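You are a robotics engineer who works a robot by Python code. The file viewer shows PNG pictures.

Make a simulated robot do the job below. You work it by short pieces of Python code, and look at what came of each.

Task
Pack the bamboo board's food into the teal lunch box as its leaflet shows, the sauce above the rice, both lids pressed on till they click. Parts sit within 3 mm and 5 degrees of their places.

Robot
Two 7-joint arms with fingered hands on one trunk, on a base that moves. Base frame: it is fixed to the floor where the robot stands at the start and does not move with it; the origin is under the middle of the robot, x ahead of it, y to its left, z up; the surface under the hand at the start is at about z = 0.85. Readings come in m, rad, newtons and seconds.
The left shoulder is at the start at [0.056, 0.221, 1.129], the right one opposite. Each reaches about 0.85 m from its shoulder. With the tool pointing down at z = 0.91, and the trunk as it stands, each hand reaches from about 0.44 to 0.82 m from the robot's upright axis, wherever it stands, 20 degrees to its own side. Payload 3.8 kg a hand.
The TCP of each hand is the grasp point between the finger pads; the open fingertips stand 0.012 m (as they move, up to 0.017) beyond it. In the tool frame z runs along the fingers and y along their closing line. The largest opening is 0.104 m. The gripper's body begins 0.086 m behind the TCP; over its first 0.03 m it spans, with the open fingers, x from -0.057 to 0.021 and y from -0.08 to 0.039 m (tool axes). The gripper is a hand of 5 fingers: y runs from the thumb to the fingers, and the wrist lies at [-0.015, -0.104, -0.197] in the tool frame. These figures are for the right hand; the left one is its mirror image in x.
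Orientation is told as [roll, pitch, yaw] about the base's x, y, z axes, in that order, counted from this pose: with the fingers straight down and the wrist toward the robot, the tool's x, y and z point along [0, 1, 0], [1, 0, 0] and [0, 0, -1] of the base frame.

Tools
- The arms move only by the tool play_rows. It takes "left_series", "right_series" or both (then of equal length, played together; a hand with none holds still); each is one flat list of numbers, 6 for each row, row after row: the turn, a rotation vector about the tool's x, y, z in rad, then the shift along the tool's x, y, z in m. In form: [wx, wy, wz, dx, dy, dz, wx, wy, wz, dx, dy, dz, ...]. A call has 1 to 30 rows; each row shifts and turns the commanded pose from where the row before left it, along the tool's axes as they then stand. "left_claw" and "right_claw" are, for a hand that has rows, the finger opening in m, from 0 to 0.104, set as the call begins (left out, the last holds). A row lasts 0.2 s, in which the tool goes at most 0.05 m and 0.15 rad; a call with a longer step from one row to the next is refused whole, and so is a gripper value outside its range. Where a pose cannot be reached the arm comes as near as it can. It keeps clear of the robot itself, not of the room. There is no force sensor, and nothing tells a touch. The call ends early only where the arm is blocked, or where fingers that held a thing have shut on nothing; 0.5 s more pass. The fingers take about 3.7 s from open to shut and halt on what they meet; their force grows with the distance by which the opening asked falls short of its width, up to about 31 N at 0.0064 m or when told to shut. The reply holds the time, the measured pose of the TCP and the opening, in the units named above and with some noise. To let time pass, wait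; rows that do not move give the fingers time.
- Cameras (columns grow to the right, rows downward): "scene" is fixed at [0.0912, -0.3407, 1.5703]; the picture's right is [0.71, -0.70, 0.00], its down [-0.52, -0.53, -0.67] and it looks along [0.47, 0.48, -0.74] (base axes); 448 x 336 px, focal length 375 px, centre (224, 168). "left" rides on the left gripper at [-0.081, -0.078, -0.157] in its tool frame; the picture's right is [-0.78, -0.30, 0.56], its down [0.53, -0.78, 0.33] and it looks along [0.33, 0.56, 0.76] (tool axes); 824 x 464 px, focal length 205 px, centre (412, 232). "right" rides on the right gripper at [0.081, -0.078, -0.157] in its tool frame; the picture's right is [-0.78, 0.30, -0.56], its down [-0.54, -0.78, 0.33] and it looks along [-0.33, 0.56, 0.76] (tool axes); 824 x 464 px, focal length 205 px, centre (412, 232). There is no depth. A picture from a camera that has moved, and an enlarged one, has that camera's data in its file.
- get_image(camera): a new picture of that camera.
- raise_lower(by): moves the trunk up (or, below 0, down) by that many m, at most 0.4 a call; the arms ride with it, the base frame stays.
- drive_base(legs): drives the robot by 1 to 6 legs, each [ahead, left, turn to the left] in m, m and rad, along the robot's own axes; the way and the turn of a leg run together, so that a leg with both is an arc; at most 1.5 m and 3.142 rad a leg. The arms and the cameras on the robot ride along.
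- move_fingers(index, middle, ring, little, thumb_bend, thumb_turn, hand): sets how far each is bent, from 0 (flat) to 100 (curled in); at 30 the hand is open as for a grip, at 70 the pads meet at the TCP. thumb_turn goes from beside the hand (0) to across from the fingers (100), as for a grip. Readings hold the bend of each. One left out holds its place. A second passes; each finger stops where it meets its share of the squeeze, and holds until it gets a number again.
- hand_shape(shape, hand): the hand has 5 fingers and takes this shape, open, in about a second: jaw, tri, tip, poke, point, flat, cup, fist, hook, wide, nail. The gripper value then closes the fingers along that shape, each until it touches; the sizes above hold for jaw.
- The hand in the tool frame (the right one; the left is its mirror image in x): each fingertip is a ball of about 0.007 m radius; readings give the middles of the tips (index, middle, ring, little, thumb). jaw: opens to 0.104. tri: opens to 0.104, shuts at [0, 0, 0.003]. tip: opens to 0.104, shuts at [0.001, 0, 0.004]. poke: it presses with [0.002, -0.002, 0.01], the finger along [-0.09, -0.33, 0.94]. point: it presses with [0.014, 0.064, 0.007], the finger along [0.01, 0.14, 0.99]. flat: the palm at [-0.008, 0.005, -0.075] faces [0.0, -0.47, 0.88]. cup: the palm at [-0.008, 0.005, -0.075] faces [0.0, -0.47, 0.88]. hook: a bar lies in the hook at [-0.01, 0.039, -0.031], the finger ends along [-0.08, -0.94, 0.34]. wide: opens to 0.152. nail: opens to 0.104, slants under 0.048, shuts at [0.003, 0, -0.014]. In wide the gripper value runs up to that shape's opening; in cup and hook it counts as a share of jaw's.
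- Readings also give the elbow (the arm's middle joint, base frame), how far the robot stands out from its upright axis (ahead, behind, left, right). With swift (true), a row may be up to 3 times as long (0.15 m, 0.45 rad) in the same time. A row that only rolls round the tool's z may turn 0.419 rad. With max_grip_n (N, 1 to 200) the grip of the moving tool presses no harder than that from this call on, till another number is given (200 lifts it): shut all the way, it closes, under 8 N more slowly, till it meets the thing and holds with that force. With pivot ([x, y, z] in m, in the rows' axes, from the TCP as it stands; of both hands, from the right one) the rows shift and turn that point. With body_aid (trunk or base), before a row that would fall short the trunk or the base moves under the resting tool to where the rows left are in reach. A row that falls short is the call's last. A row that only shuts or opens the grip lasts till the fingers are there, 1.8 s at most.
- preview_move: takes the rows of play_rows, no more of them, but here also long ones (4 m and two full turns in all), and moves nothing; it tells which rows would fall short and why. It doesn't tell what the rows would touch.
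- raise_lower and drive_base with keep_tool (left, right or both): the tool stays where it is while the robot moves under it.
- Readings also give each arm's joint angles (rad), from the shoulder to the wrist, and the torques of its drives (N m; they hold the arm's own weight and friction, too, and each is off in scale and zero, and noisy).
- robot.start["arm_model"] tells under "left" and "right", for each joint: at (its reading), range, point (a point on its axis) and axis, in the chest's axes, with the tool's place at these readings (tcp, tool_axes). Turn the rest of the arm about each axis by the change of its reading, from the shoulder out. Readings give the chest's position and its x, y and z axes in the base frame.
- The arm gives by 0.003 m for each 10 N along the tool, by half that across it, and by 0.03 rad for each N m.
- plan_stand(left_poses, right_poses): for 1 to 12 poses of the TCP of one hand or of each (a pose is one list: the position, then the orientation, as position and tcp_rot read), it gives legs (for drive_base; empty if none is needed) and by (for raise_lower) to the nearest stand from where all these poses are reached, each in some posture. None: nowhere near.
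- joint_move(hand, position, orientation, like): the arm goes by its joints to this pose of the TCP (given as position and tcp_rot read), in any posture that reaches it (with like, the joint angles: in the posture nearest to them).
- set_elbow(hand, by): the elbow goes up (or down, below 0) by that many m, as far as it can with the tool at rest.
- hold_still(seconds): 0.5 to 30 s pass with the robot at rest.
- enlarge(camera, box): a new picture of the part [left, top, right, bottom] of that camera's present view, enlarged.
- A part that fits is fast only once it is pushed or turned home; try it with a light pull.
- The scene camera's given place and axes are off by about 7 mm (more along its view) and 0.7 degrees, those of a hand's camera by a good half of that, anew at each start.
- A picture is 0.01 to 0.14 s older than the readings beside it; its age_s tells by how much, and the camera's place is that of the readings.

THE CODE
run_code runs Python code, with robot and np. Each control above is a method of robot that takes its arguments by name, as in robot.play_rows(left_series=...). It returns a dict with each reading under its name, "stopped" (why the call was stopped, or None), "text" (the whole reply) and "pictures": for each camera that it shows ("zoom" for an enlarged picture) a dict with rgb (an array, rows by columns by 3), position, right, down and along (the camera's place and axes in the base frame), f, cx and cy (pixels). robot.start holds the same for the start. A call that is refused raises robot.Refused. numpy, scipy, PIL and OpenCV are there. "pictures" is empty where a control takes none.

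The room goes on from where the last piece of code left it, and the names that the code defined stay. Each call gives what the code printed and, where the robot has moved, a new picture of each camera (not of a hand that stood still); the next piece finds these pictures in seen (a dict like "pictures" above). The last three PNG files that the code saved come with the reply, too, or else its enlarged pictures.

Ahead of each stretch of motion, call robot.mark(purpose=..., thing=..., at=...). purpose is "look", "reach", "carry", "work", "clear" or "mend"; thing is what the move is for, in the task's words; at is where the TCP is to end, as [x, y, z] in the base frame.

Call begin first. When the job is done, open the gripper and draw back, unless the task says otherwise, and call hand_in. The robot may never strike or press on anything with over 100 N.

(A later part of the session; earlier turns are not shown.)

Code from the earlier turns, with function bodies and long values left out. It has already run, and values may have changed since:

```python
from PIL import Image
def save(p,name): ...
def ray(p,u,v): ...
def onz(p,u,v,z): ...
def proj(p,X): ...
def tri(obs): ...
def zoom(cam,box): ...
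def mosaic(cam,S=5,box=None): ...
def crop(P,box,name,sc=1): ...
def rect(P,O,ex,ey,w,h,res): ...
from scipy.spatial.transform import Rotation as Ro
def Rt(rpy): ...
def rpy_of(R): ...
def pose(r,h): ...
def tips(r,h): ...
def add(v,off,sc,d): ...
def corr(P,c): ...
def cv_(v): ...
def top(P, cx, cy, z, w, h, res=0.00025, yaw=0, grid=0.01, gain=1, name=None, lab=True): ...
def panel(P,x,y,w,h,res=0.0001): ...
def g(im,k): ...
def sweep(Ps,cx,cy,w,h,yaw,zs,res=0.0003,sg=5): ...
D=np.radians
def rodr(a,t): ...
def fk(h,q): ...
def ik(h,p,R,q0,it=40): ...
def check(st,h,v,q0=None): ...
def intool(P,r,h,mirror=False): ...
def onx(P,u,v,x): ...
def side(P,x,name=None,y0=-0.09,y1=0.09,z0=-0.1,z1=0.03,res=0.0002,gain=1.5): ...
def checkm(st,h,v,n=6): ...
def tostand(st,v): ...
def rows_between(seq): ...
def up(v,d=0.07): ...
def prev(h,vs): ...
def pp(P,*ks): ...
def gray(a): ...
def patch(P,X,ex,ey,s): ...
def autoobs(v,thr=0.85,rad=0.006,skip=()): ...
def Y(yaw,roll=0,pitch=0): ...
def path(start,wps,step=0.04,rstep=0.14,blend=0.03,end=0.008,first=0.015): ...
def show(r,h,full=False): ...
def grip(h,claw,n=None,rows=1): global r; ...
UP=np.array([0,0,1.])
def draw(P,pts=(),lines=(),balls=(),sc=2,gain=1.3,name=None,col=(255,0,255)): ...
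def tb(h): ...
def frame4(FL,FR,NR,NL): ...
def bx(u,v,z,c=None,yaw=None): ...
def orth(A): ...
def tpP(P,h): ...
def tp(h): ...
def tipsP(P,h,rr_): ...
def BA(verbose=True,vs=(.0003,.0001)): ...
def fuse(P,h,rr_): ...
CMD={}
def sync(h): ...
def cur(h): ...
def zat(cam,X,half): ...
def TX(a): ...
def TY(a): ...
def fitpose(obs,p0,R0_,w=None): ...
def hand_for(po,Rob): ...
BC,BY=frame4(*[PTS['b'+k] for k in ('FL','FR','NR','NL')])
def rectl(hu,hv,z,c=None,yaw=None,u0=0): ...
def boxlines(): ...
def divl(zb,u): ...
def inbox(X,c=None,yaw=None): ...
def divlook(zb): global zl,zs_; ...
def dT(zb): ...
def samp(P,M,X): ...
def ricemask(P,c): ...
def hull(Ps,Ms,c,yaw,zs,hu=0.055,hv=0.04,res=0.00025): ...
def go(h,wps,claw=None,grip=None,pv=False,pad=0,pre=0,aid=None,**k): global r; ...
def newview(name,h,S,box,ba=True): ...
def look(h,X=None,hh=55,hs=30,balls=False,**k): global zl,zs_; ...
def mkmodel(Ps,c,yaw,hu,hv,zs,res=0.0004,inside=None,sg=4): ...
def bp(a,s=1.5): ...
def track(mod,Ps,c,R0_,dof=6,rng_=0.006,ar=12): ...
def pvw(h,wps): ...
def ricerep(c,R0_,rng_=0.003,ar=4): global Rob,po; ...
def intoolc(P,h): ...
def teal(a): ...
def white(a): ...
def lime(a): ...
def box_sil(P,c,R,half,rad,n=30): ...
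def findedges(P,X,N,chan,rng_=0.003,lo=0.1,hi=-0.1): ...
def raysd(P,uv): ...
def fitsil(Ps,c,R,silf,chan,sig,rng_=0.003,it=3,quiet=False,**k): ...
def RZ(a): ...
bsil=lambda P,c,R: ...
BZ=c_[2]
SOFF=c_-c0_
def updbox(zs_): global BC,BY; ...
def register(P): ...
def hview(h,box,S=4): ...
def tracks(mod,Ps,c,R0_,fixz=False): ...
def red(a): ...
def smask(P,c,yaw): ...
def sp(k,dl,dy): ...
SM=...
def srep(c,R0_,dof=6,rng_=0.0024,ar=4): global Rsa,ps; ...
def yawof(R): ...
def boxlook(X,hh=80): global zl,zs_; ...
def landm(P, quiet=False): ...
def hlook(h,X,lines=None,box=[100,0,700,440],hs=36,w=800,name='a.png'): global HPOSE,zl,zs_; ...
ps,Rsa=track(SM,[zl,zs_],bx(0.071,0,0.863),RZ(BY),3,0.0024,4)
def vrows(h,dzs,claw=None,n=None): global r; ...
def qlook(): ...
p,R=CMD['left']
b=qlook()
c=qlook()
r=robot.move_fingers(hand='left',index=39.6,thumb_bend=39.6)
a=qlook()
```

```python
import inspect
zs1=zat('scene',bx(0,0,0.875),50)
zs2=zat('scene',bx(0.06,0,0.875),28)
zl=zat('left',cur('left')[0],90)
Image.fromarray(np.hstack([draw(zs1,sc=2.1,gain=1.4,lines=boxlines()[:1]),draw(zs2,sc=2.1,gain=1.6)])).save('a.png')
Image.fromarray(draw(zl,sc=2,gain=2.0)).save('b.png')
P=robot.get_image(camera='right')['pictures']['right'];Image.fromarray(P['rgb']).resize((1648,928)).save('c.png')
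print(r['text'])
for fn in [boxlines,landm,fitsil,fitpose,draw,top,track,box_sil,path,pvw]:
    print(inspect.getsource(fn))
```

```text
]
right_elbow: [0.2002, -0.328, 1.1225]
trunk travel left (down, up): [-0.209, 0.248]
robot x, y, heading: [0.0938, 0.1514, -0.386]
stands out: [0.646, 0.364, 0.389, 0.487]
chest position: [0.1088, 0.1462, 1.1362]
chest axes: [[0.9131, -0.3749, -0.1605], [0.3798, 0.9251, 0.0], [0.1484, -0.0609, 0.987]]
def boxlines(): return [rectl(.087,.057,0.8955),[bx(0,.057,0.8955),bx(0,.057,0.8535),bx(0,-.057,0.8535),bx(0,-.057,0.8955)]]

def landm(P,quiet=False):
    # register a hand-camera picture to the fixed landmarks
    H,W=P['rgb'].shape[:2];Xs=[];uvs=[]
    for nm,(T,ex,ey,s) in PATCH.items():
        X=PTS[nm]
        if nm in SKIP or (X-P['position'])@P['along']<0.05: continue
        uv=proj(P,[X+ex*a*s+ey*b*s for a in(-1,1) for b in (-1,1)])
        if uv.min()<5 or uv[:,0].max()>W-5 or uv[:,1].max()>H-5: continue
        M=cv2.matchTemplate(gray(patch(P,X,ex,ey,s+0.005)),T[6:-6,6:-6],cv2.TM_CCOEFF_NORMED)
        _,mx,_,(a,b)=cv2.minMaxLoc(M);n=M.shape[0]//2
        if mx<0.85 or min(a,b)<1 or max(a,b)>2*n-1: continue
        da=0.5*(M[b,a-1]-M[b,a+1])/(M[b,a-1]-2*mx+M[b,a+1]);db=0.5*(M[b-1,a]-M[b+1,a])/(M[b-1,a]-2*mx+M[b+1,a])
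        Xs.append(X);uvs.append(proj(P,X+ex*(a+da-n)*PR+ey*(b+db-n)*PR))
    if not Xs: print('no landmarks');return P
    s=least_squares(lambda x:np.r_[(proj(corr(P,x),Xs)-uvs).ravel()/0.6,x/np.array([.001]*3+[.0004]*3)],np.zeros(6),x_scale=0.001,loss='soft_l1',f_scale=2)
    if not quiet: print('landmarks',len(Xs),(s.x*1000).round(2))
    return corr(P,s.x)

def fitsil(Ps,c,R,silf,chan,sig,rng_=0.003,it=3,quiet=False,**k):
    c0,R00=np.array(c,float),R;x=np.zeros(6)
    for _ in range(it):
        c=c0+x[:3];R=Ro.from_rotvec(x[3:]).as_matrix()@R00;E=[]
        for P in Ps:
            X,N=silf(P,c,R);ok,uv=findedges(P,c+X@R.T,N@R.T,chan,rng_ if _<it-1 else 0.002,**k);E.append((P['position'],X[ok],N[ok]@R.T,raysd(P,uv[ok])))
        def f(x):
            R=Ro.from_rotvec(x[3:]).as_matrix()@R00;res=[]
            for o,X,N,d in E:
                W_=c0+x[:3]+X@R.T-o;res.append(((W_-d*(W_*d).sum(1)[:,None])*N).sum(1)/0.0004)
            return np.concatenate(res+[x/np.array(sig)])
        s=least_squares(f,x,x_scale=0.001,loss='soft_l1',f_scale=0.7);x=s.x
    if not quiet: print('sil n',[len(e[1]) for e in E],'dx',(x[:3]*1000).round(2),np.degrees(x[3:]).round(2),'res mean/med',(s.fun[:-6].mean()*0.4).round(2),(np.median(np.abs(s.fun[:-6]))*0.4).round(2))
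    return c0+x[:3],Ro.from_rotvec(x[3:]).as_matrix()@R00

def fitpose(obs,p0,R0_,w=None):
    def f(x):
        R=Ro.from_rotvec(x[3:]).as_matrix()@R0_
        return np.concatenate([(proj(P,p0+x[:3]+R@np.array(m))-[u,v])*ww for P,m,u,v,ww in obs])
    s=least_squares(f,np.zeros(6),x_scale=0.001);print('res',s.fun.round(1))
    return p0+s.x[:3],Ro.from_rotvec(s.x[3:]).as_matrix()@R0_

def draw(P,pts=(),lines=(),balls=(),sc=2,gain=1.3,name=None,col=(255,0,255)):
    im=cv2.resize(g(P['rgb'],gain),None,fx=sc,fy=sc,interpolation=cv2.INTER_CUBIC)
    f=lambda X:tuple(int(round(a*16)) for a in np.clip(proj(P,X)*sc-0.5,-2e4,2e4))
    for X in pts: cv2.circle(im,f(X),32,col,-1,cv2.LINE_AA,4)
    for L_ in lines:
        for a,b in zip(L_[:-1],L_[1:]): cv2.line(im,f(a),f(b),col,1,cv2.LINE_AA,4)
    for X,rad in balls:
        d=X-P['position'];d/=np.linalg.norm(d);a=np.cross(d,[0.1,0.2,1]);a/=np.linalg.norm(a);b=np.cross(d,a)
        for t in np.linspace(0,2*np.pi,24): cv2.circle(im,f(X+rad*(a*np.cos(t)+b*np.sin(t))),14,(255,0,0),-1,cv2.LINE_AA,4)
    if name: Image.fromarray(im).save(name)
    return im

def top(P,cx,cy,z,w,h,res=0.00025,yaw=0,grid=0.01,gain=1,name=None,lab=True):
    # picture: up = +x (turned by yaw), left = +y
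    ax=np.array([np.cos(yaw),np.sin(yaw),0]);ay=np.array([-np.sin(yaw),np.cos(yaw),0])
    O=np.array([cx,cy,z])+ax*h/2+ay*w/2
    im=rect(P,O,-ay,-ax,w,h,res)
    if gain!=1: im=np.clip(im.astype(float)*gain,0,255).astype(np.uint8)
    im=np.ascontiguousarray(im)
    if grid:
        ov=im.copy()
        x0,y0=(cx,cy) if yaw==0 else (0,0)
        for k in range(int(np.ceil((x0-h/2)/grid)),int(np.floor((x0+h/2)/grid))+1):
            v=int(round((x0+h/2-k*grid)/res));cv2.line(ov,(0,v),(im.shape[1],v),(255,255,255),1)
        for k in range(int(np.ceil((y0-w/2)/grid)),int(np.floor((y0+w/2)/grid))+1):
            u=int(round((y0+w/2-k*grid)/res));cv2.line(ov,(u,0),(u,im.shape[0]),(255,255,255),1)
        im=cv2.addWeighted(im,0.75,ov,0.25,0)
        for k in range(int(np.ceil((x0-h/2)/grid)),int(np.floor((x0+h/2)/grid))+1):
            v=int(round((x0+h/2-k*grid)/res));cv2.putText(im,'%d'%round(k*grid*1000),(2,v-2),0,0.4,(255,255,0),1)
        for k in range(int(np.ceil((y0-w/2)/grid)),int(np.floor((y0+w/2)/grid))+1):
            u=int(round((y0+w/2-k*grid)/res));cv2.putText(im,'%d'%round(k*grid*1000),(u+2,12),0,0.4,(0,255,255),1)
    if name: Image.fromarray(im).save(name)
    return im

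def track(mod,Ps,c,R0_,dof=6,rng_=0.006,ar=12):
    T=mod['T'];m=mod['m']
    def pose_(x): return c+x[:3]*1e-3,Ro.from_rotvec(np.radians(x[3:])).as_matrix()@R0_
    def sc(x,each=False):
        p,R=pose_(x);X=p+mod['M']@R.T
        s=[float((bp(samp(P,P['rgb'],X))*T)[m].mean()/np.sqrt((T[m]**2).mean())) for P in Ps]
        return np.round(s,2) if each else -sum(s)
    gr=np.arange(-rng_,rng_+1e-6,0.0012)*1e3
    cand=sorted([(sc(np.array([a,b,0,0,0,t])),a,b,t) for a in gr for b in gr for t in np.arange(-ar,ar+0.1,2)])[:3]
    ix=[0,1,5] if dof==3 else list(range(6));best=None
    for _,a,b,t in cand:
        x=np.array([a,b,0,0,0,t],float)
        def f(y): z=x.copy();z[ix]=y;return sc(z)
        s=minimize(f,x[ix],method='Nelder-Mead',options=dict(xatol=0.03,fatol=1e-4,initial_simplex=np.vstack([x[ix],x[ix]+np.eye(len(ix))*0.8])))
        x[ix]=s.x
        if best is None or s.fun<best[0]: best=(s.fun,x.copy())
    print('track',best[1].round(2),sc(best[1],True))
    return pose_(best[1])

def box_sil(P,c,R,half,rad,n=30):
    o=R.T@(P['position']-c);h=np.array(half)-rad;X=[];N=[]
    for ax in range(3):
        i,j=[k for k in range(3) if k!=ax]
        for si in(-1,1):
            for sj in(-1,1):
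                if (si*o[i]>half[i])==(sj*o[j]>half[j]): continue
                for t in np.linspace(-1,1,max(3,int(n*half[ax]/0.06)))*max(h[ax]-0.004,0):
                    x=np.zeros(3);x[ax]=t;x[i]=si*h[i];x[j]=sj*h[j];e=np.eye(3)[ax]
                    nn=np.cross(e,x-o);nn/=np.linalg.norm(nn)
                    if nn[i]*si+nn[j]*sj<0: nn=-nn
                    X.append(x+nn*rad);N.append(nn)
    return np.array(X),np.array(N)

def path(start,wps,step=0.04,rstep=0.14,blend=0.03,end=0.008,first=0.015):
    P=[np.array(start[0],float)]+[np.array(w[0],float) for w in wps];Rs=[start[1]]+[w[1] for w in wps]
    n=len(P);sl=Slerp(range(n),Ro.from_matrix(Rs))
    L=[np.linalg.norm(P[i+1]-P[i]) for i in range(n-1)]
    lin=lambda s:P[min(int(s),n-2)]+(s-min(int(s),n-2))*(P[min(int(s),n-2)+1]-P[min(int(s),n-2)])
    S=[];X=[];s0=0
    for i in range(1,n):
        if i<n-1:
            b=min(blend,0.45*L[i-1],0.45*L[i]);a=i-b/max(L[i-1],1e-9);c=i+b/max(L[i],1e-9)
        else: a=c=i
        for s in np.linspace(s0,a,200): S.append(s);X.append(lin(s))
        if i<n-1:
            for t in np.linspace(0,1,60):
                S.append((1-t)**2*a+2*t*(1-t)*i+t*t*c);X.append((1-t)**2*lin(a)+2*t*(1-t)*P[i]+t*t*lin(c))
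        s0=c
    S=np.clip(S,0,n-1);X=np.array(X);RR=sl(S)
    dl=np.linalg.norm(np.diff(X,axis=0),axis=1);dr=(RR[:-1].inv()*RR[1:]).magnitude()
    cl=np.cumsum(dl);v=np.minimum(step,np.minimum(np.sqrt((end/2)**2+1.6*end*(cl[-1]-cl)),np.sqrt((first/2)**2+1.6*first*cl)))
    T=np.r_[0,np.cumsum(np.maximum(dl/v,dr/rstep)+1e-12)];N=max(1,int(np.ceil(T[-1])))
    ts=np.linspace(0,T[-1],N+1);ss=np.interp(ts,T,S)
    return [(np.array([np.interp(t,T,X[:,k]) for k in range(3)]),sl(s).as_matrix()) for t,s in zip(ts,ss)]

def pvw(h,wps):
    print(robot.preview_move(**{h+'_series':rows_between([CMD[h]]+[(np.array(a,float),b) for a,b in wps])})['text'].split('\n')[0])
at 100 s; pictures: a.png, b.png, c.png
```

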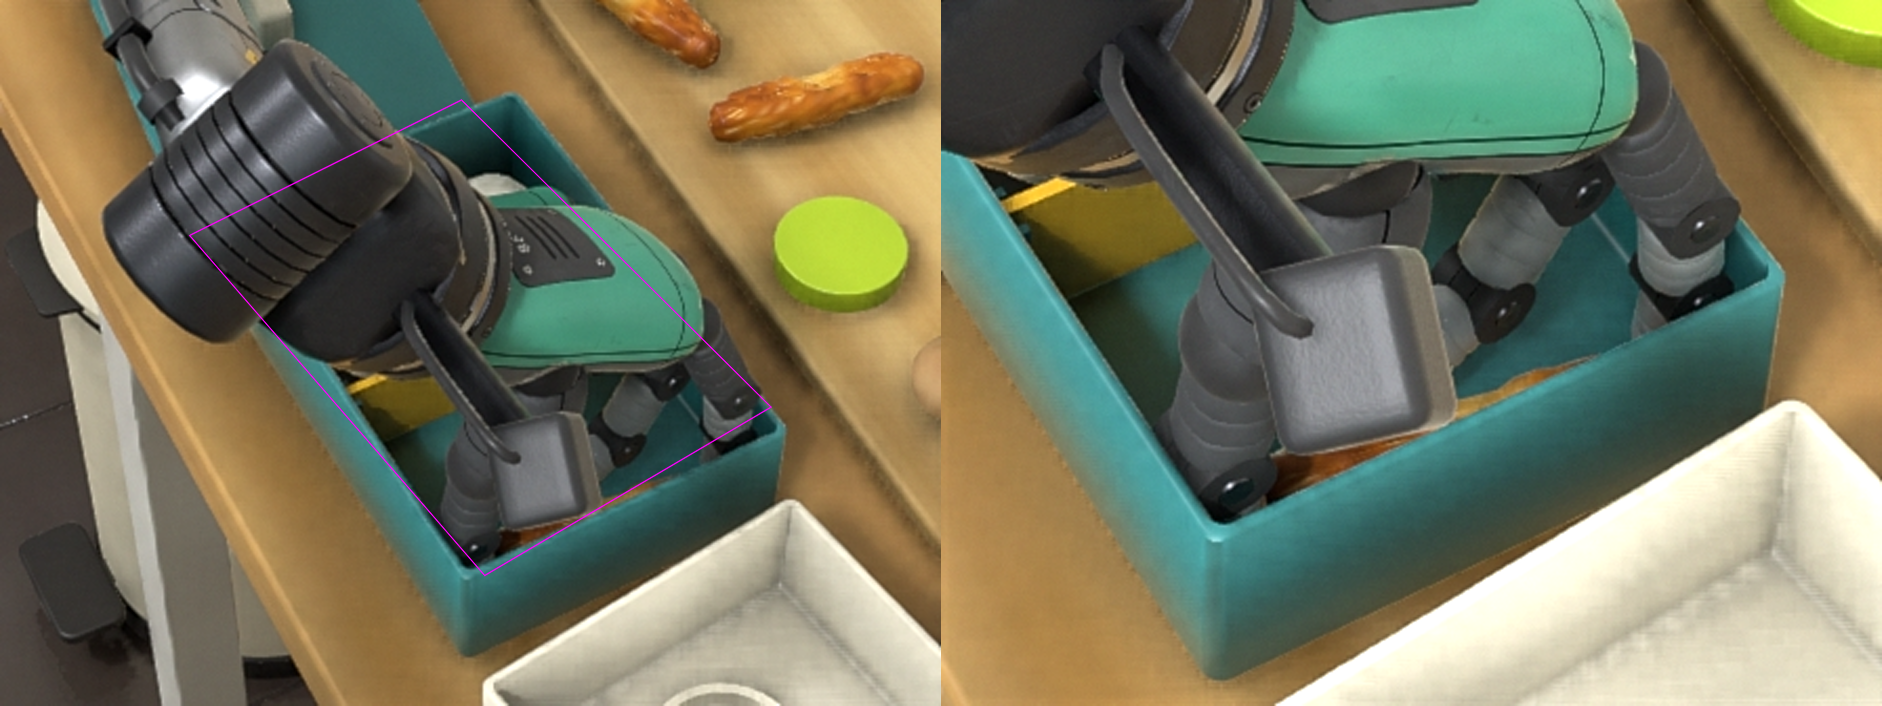

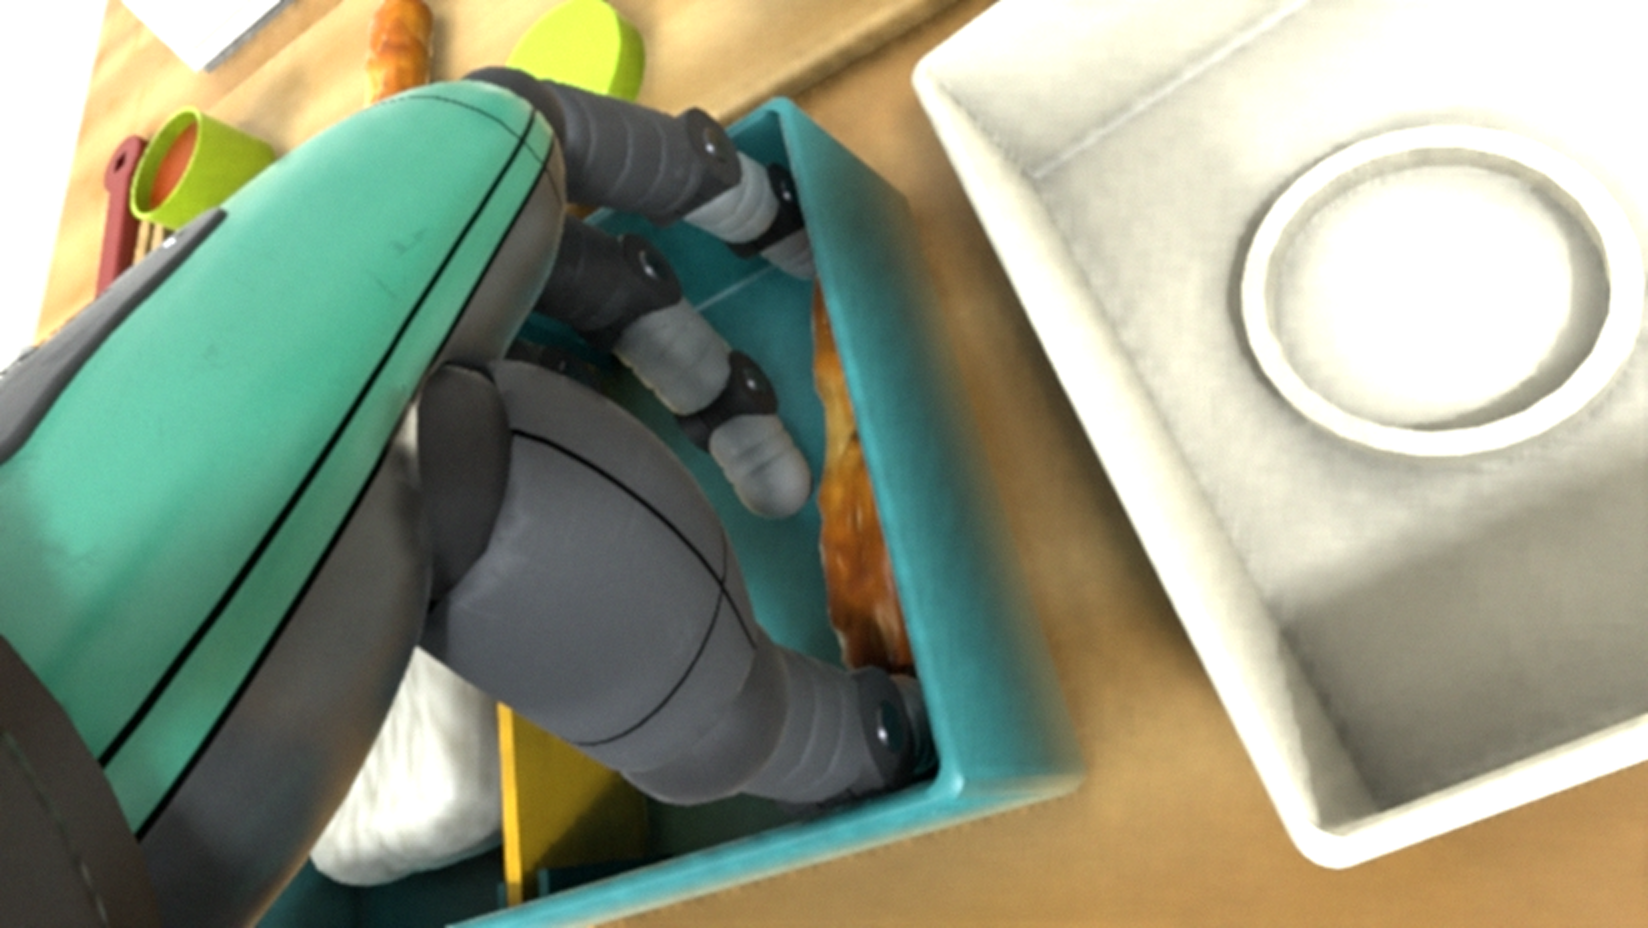

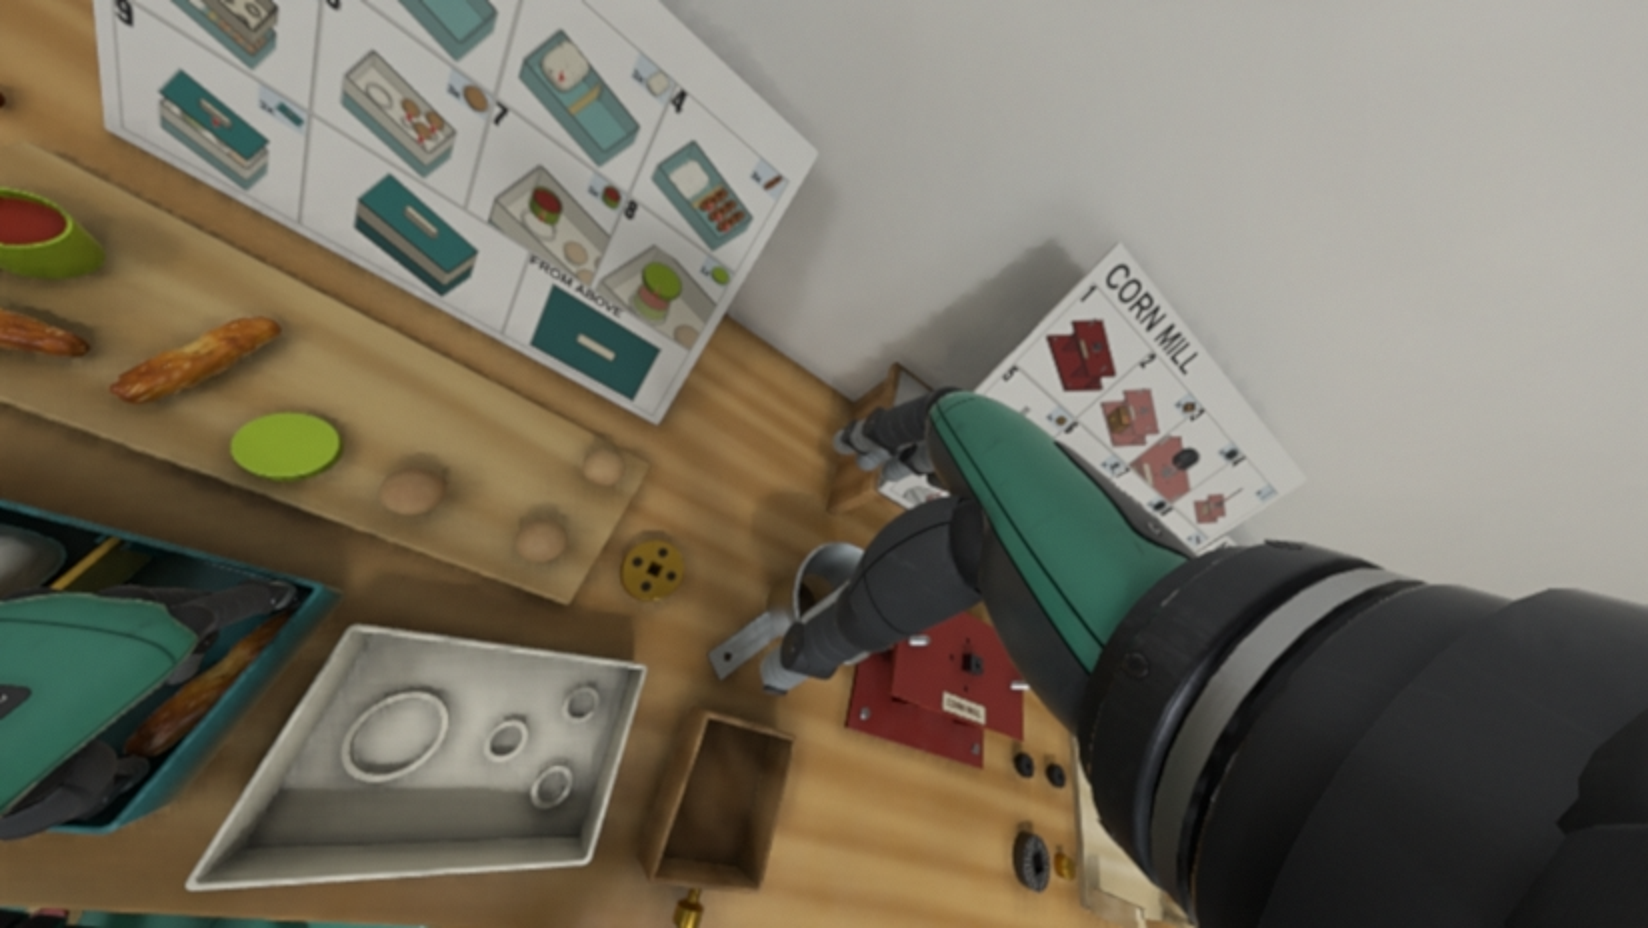

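```python
zr=zat('right',bx(0.065,0,0.87),70)
Image.fromarray(draw(zr,sc=2.2,gain=2.8)[:,:1100]).save('a.png')
# corners from scene picture (outer top corners)
cs=[onz(zs1,u/2.1,v/2.1,0.896) for u,v in [(514,93),(786,424),(468,573)]] if len(inspect.signature(onz).parameters)==4 else None
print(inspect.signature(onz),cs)
print(BC,BY,BZ,SOFF)
```

```text
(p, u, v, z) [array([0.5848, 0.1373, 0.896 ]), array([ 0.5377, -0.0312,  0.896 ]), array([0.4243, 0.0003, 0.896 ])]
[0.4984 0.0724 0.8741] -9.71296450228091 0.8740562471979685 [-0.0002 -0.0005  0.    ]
at 100 s; pictures: a.png
```

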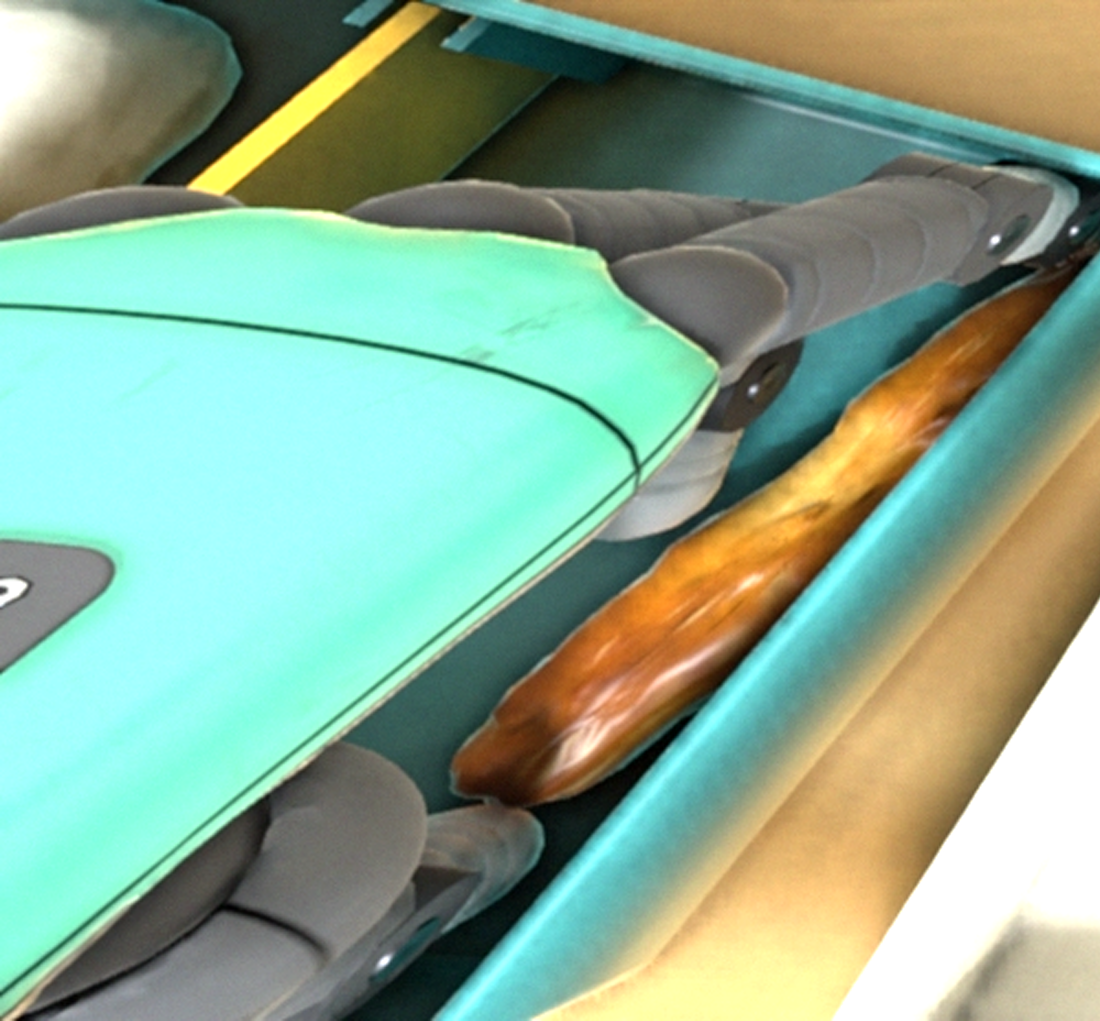

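```python
BC=np.array([*((cs[0]+cs[2])/2)[:2],BZ]);BY=-15.5
zb=zat('scene',bx(0,0,0.875),52);updbox(zb);updbox(zb)
c6,R6=fitsil([zb],np.array([BC[0],BC[1],BZ]),RZ(BY),bsil,teal,[.02,.02,.02,.2,.2,.2],rng_=0.003)
zl=landm(hview('left',[100,0,700,440],4));zr=landm(hview('right',[0,100,500,464],4))
Xs=bx(0.071,0,0.863)
def cr(P,X,w,h,**k):
    u,v=proj(P,X).astype(int);im=draw(P,sc=1,**k);H,W=im.shape[:2];v0=int(np.clip(v-h//2,0,H-h));u0=int(np.clip(u-w//2,0,W-w));return im[v0:v0+h,u0:u0+w]
Image.fromarray(np.hstack([cr(zl,Xs,900,900,gain=2,lines=boxlines()[:1],balls=tb('left')),cr(zr,Xs,900,900,gain=2.8,lines=boxlines()[:1],balls=tb('left'))])).save('a.png')
print([inbox(t).round(1) for t in tips(r,'left')])
print(ps,Ro.from_matrix(Rsa).as_euler('xyz',degrees=True))
p1,R1=track(SM,[zr],Xs,RZ(BY-Ro.from_matrix(Rsa).as_euler('xyz',degrees=True)[2])@Rsa,3,0.006,8);print(inbox(p1),Ro.from_matrix(R1).as_euler('xyz',degrees=True)-[0,0,BY])
```

```text
sil n [21] dx [0.16 2.82 0.  ] [ 0.    0.   -0.53] res mean/med -0.03 0.19
box [0.5046 0.0711 0.8741] -16.032432864729152
sil n [19] dx [0.21 0.49 0.  ] [0.   0.   0.11] res mean/med -0.04 0.13
box [0.5046 0.0711 0.8741] -15.922623381697822
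sil n [23] dx [ 1.1   0.89 -0.43] [ 0.25  3.17 -0.38] res mean/med -0.02 0.11
landmarks 14 [ 0.08  0.46  1.33  0.5  -0.26 -0.01]
landmarks 17 [-0.02 -0.46  0.44  1.38  0.42 -0.57]
[array([ 73.5,  48.6, 865.4]), array([ 57.2,   1.6, 869.6]), array([ 45.8, -10. , 931.2]), array([ 33.1, -11.1, 937.2]), array([ 68.7, -44.8, 867.7])]
[0.4884 0.0034 0.863 ] [ 0.      0.     -9.0725]
track [  2.55  -4.97   0.     0.     0.   -11.45] [0.49]
[ 75.08     3.8117 863.    ] [  0.       0.     -11.4495]
at 100 s; pictures: a.png
```

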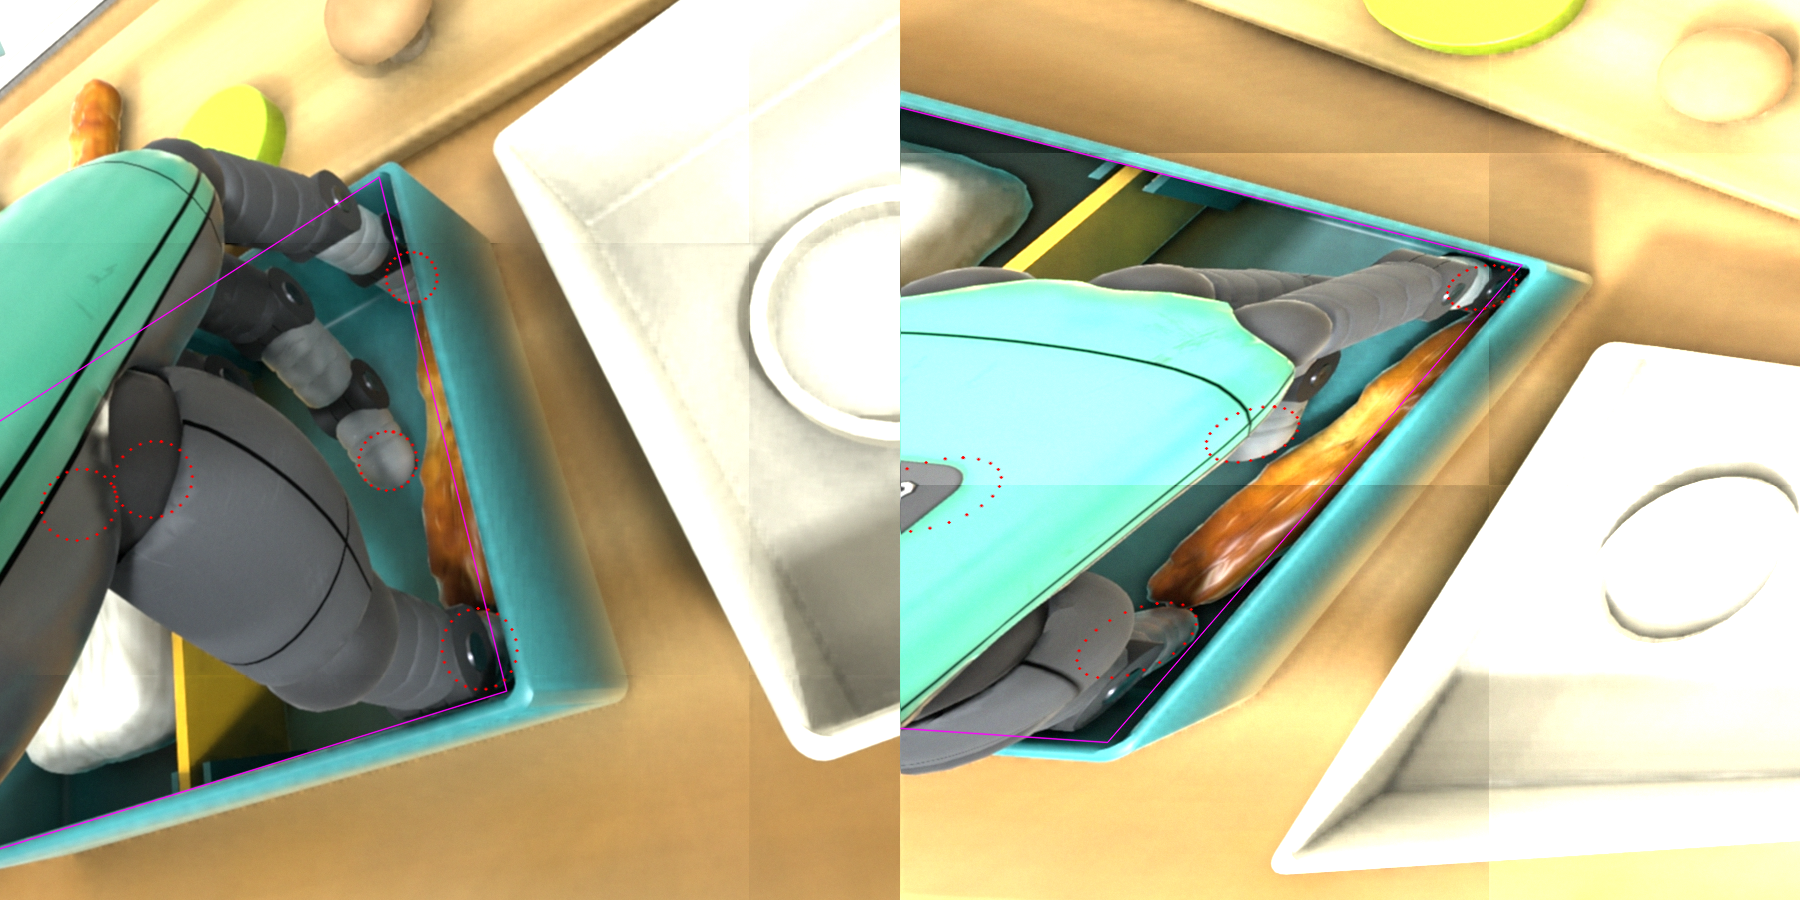

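```python
c6,R6=fitsil([zb,zl,zr],c6,R6,bsil,teal,[.02,.02,.02,.2,.2,.2],rng_=0.003)
print(c6,Ro.from_matrix(R6).as_euler('xyz',degrees=True))
def b6(u,v,z): return c6+R6@np.array([v,-u,z-BZ])
def in6(X): d=R6.T@(np.array(X)-c6);return np.array([-d[1],d[0],d[2]+BZ])*1000
L6=[[b6(a*.087,b*.057,0.8955) for a,b in [(1,1),(1,-1),(-1,-1),(-1,1),(1,1)]]]
print([in6(t).round(1) for t in tips(r,'left')])
print([b6(a*.09,b*.06,0.8515).round(4) for a,b in [(1,1),(1,-1),(-1,-1),(-1,1)]])
SL=[[b6(0.071,-0.0427,0.863),b6(0.071,0.0427,0.863)]]
Image.fromarray(np.hstack([cr(zl,Xs,900,900,gain=2,lines=L6+SL,balls=tb('left')),cr(zr,Xs,900,900,gain=2.8,lines=L6+SL,balls=tb('left'))])).save('a.png')
draw(zb,lines=L6,sc=3,name='b.png');
print(r['text'][:1800])
```

```text
sil n [20, 20, 46] dx [-1.26 -1.91  0.5 ] [-0.4  -2.17  0.02] res mean/med 0.02 0.09
[0.5045 0.0701 0.8741] [ -0.4164   0.9169 -16.2925]
[array([ 72.1,  49. , 865.6]), array([ 56.1,   1.9, 869.1]), array([ 45.3, -10.8, 930.7]), array([ 32.6, -12. , 936.7]), array([ 67.9, -44.4, 866.4])]
[array([ 0.5364, -0.0331,  0.8513]), array([0.4213, 0.0005, 0.8532]), array([0.4717, 0.1733, 0.8519]), array([0.5869, 0.1396, 0.85  ])]
clock: 100.4
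left_position: [0.4856, 0.0056, 0.8704]
left_tcp_rot: [-0.001, -0.004, -0.167]
left_gripper_width: 0.0793
left_shape: fingers
left_bend: [38.0, 72.0, 98.0, 100.0, 42.0, 100.0]
left_fingertips: [[-0.0106, 0.048, 0.0052], [0.0108, 0.0031, 0.0008], [0.0233, -0.0069, -0.0609], [0.0361, -0.0065, -0.0669], [0.0045, -0.0443, 0.0025]]
left_joint angles: [1.332, 0.487, -1.433, 2.178, 0.6, -1.868, 1.712]
left_joint torques: [12.53, -0.33, 8.49, 3.23, -0.76, -0.2, -0.03]
left_elbow: [0.5031, 0.3411, 1.0241]
right_position: [0.5431, -0.2543, 1.1253]
right_tcp_rot: [-0.001, 0.003, -0.389]
right_gripper_width: 0.1035
right_shape: jaw
right_bend: [30.0, 30.0, 30.0, 30.0, 30.0, 97.0]
right_fingertips: [[0.0063, 0.0578, 0.0027], [-0.0112, 0.0583, 0.004], [-0.0277, 0.0589, -0.0009], [-0.0431, 0.0569, -0.019], [0.0, -0.0592, 0.0023]]
right_joint angles: [1.616, 0.761, -0.836, 1.703, -2.079, 1.77, -2.45]
right_joint torques: [13.75, 0.17, 7.34, 0.4, -0.44, -0.6, -0.01]
right_elbow: [0.2002, -0.328, 1.1225]
trunk travel left (down, up): [-0.209, 0.248]
robot x, y, heading: [0.0938, 0.1514, -0.386]
stands out: [0.646, 0.364, 0.389, 0.487]
chest position: [0.1088, 0.1462, 1.1362]
chest axes: [[0.9131, -0.3749, -0.1605], [0.3798, 0.9251, 0.0], [0.1484, -0.0609, 0.987]]
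at 100 s; pictures: a.png, b.png
```

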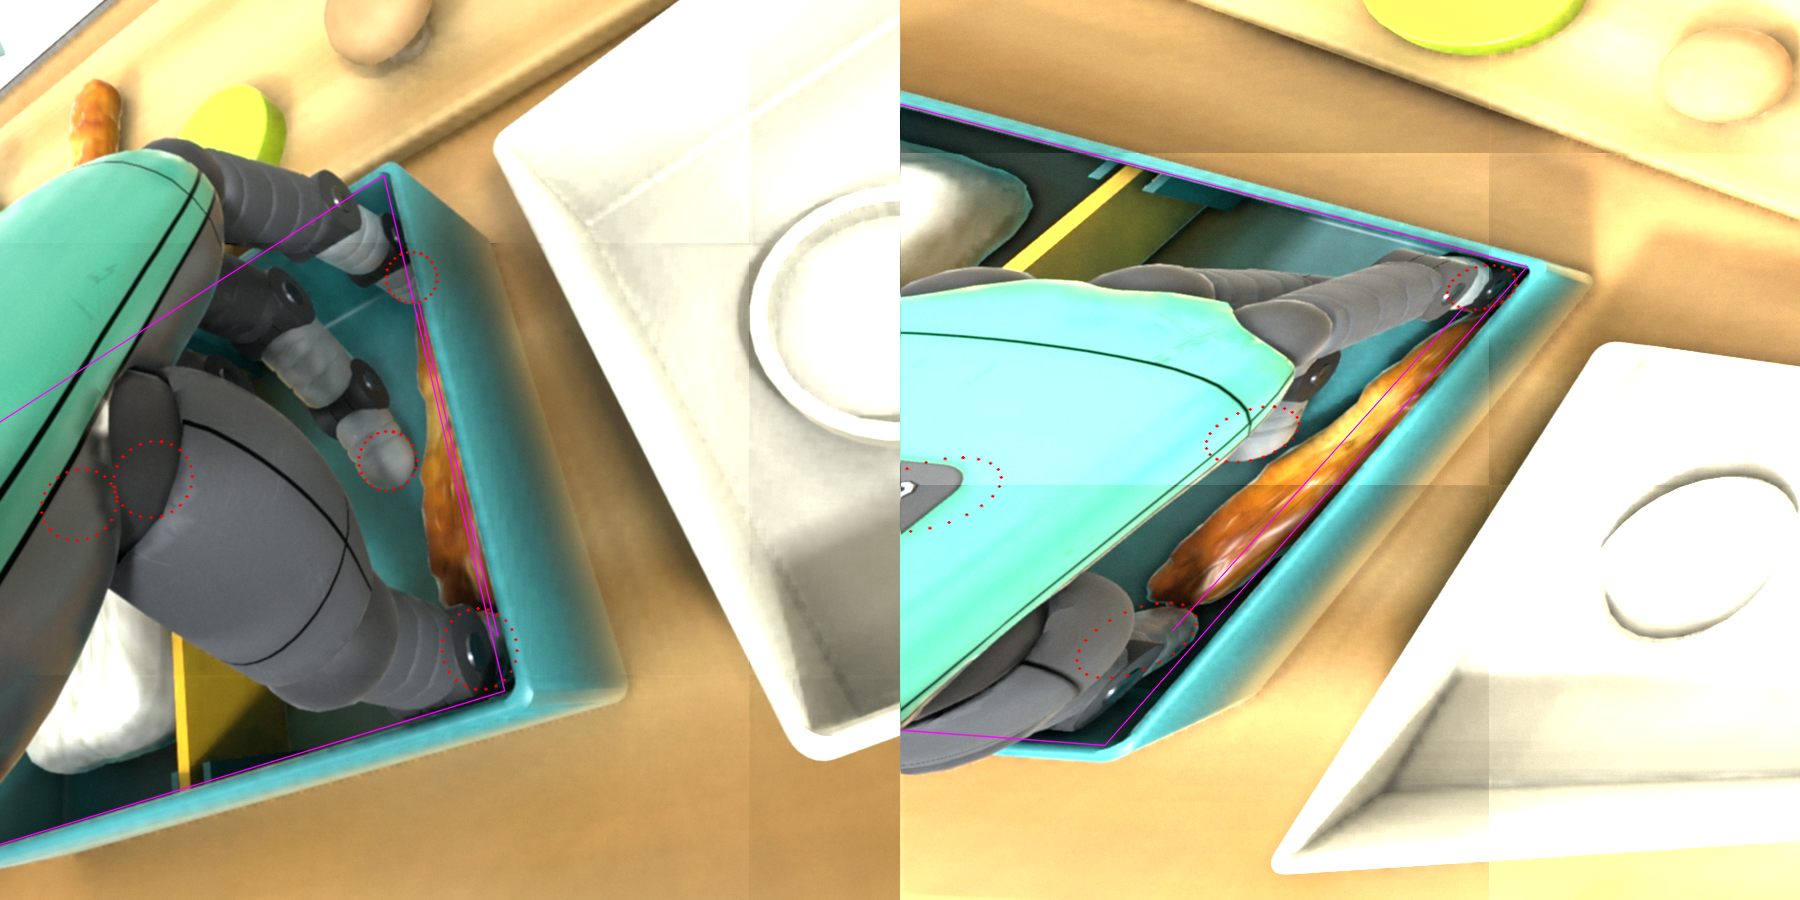

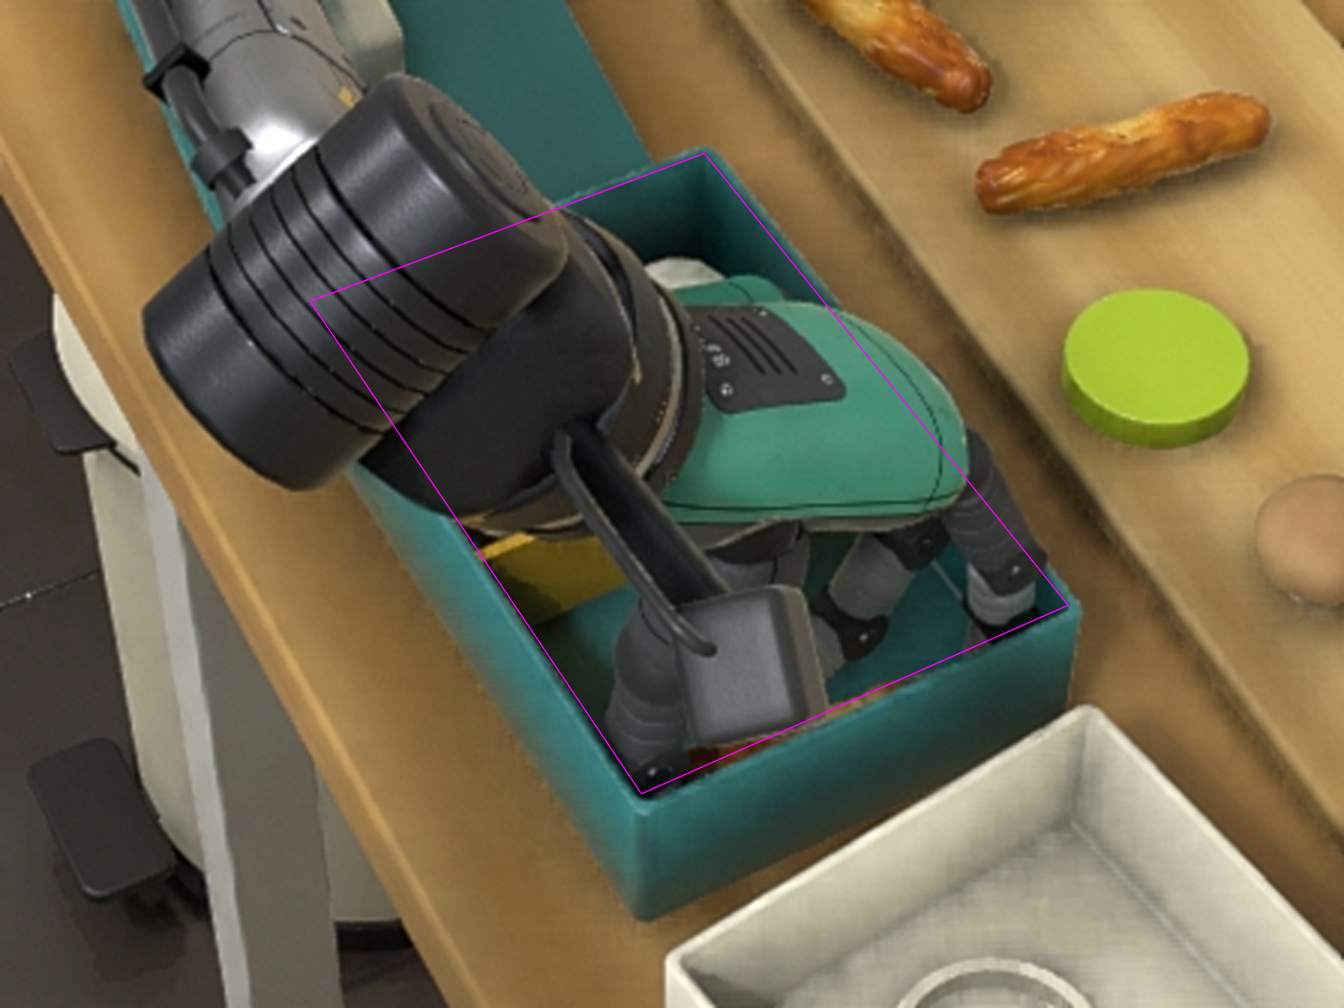

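```python
BC=c6.copy();BY=-16.29
print(zr['position'],zl['position'])
X0=bx(0.05,0,0.863)
ims=[top(P,X0[0],X0[1],0.8635,0.12,0.14,res=0.00015,yaw=D(BY),gain=g_) for P,g_ in [(zr,2.6),(zl,2)]]
Image.fromarray(np.hstack(ims)).save('a.png')
print(SM.keys(),SM['M'].shape)
```

```text
[ 0.4992 -0.1455  1.2868] [ 0.3934 -0.0603  1.0291]
dict_keys(['M', 'T', 'm']) (306, 93, 3)
at 100 s; pictures: a.png
```

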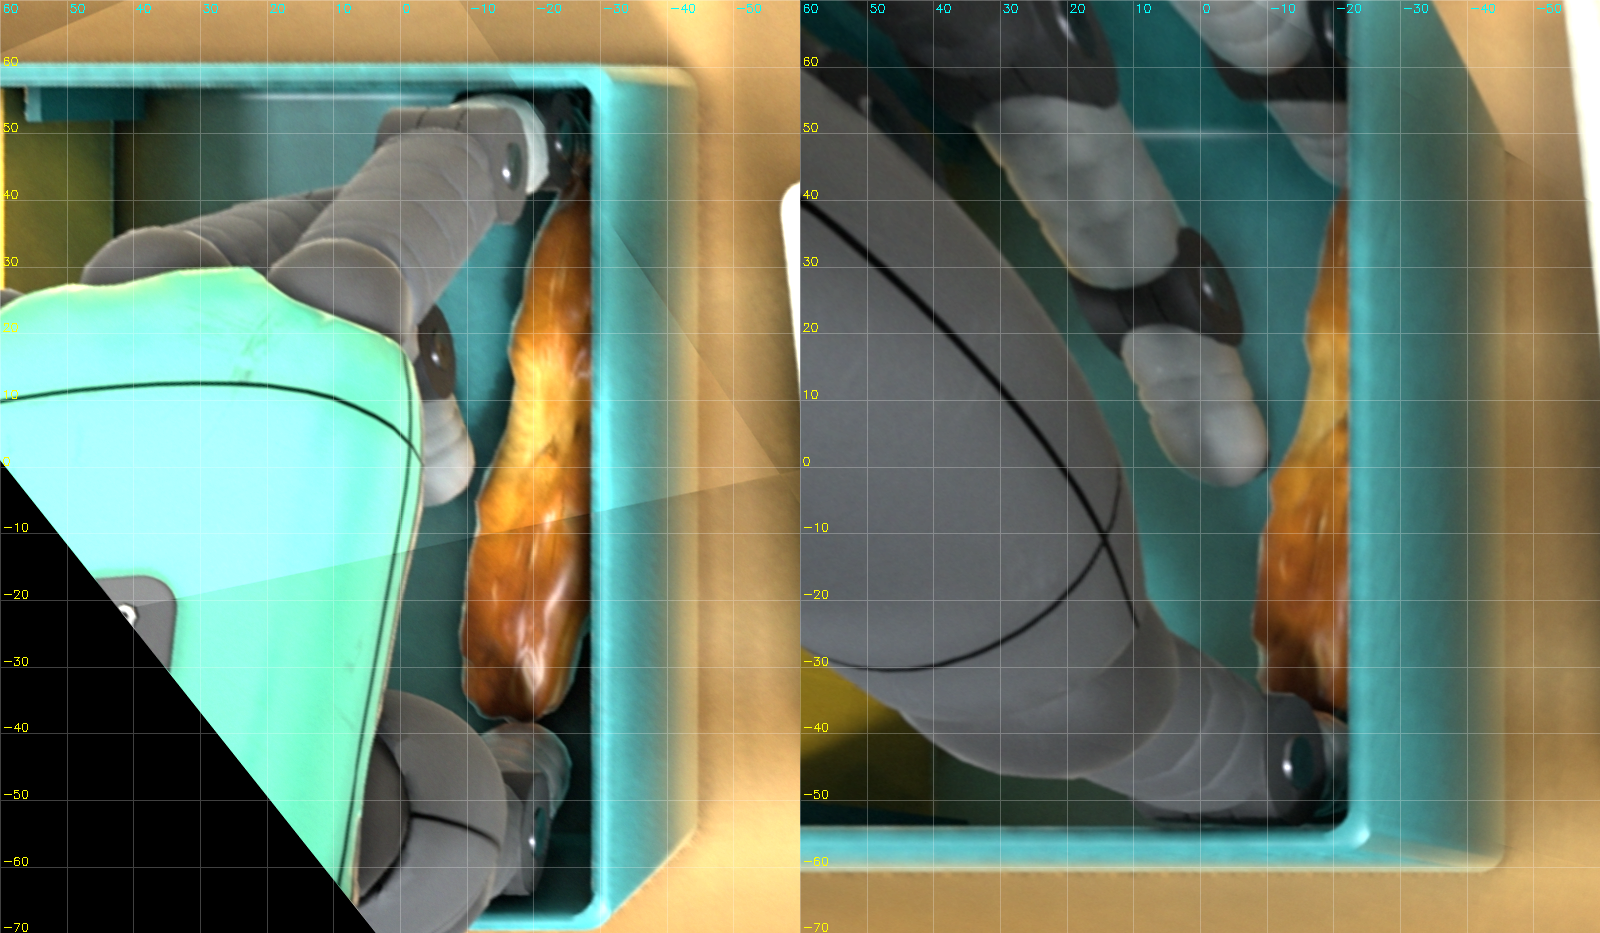

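```python
def rtop(z=0.8635,name='a.png',u0=0.045,left=True):
    global zl,zr,zb,c6,R6,BC,BY
    zb=zat('scene',bx(0,0,0.875),52);zr=landm(hview('right',[0,100,500,464],4),True);Ps=[zb,zr]
    if left: zl=landm(hview('left',[100,0,700,440],4),True);Ps.append(zl)
    c6,R6=fitsil(Ps,c6,R6,bsil,teal,[.02,.02,.02,.2,.2,.2],rng_=0.006,it=5)
    e=Ro.from_matrix(R6).as_euler('xyz',degrees=True);print('box',c6,e.round(2));BC=c6.copy();BY=e[2]
    X0=bx(u0,0,z)
    ims=[top(P,X0[0],X0[1],z,0.11,0.14,res=0.00018,yaw=D(BY),gain=g_) for P,g_ in zip([zr,zb]+Ps[2:],(2.6,1.6,2))]
    Image.fromarray(np.hstack(ims)).save(name)
    print([inbox(t).round(1) for t in tips(r,'left')])
p,R=CMD['left'];th=tips(r,'left')[4];eu=(bx(1,0,0)-bx(0,0,0))
p2=th+RZ(8.5)@(p-th)+eu*0.002
robot.mark(purpose='mend',thing='sausage',at=p2.tolist())
r=robot.move_fingers(thumb_bend=42.8,hand='left');print(r['left_bend'],r['left_gripper_width'],r['left_fingertips'])
go('left',[(p2,RZ(8.5)@R)],step=0.003,first=0.003,end=0.003)
rtop()
```

```text
[40.0, 72.0, 98.0, 100.0, 48.0, 100.0] 0.0729 [[-0.0086, 0.0458, 0.0038], [0.0108, 0.0031, 0.0008], [0.0233, -0.0069, -0.0609], [0.0361, -0.0065, -0.0669], [0.0022, -0.0408, 0.0019]]
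t 102.7 stop None left [0.4861 0.0093 0.8712] [-0.06  0.06 -1.15] w 0.0744 bend [39.0, 72.0, 98.0, 100.0, 48.0, 100.0]
  q [1.381, 0.452, -1.475, 2.147, 0.656, -1.939, 1.878] tq [12.1, -0.82, 8.82, 3.35, -0.57, -0.57, 0.01] chest [0.1077, 0.1454, 1.1364]
  tips [[-0.0051, 0.0486, 0.0041], [0.0108, 0.0031, 0.0008], [0.0233, -0.0069, -0.0609], [0.0361, -0.0065, -0.0669], [0.0022, -0.0408, 0.0019]]
  rows 2 err mm [-0.9 -0.7  0.8] [-0.11  0.02  0.11]
sil n [31, 46, 62] dx [-1.14 -1.35  0.52] [-0.01  0.03  1.12] res mean/med 0.04 0.07
box [0.5033 0.0688 0.8746] [ -0.44   0.95 -15.17]
[array([ 55.1,  47.3, 867.1]), array([ 50.7,  -0.7, 870.4]), array([ 40.9, -13.4, 932.1]), array([ 28.4, -16.1, 938.1]), array([ 69.7, -41.2, 869.3])]
at 103 s; pictures: scene, left, a.png
```

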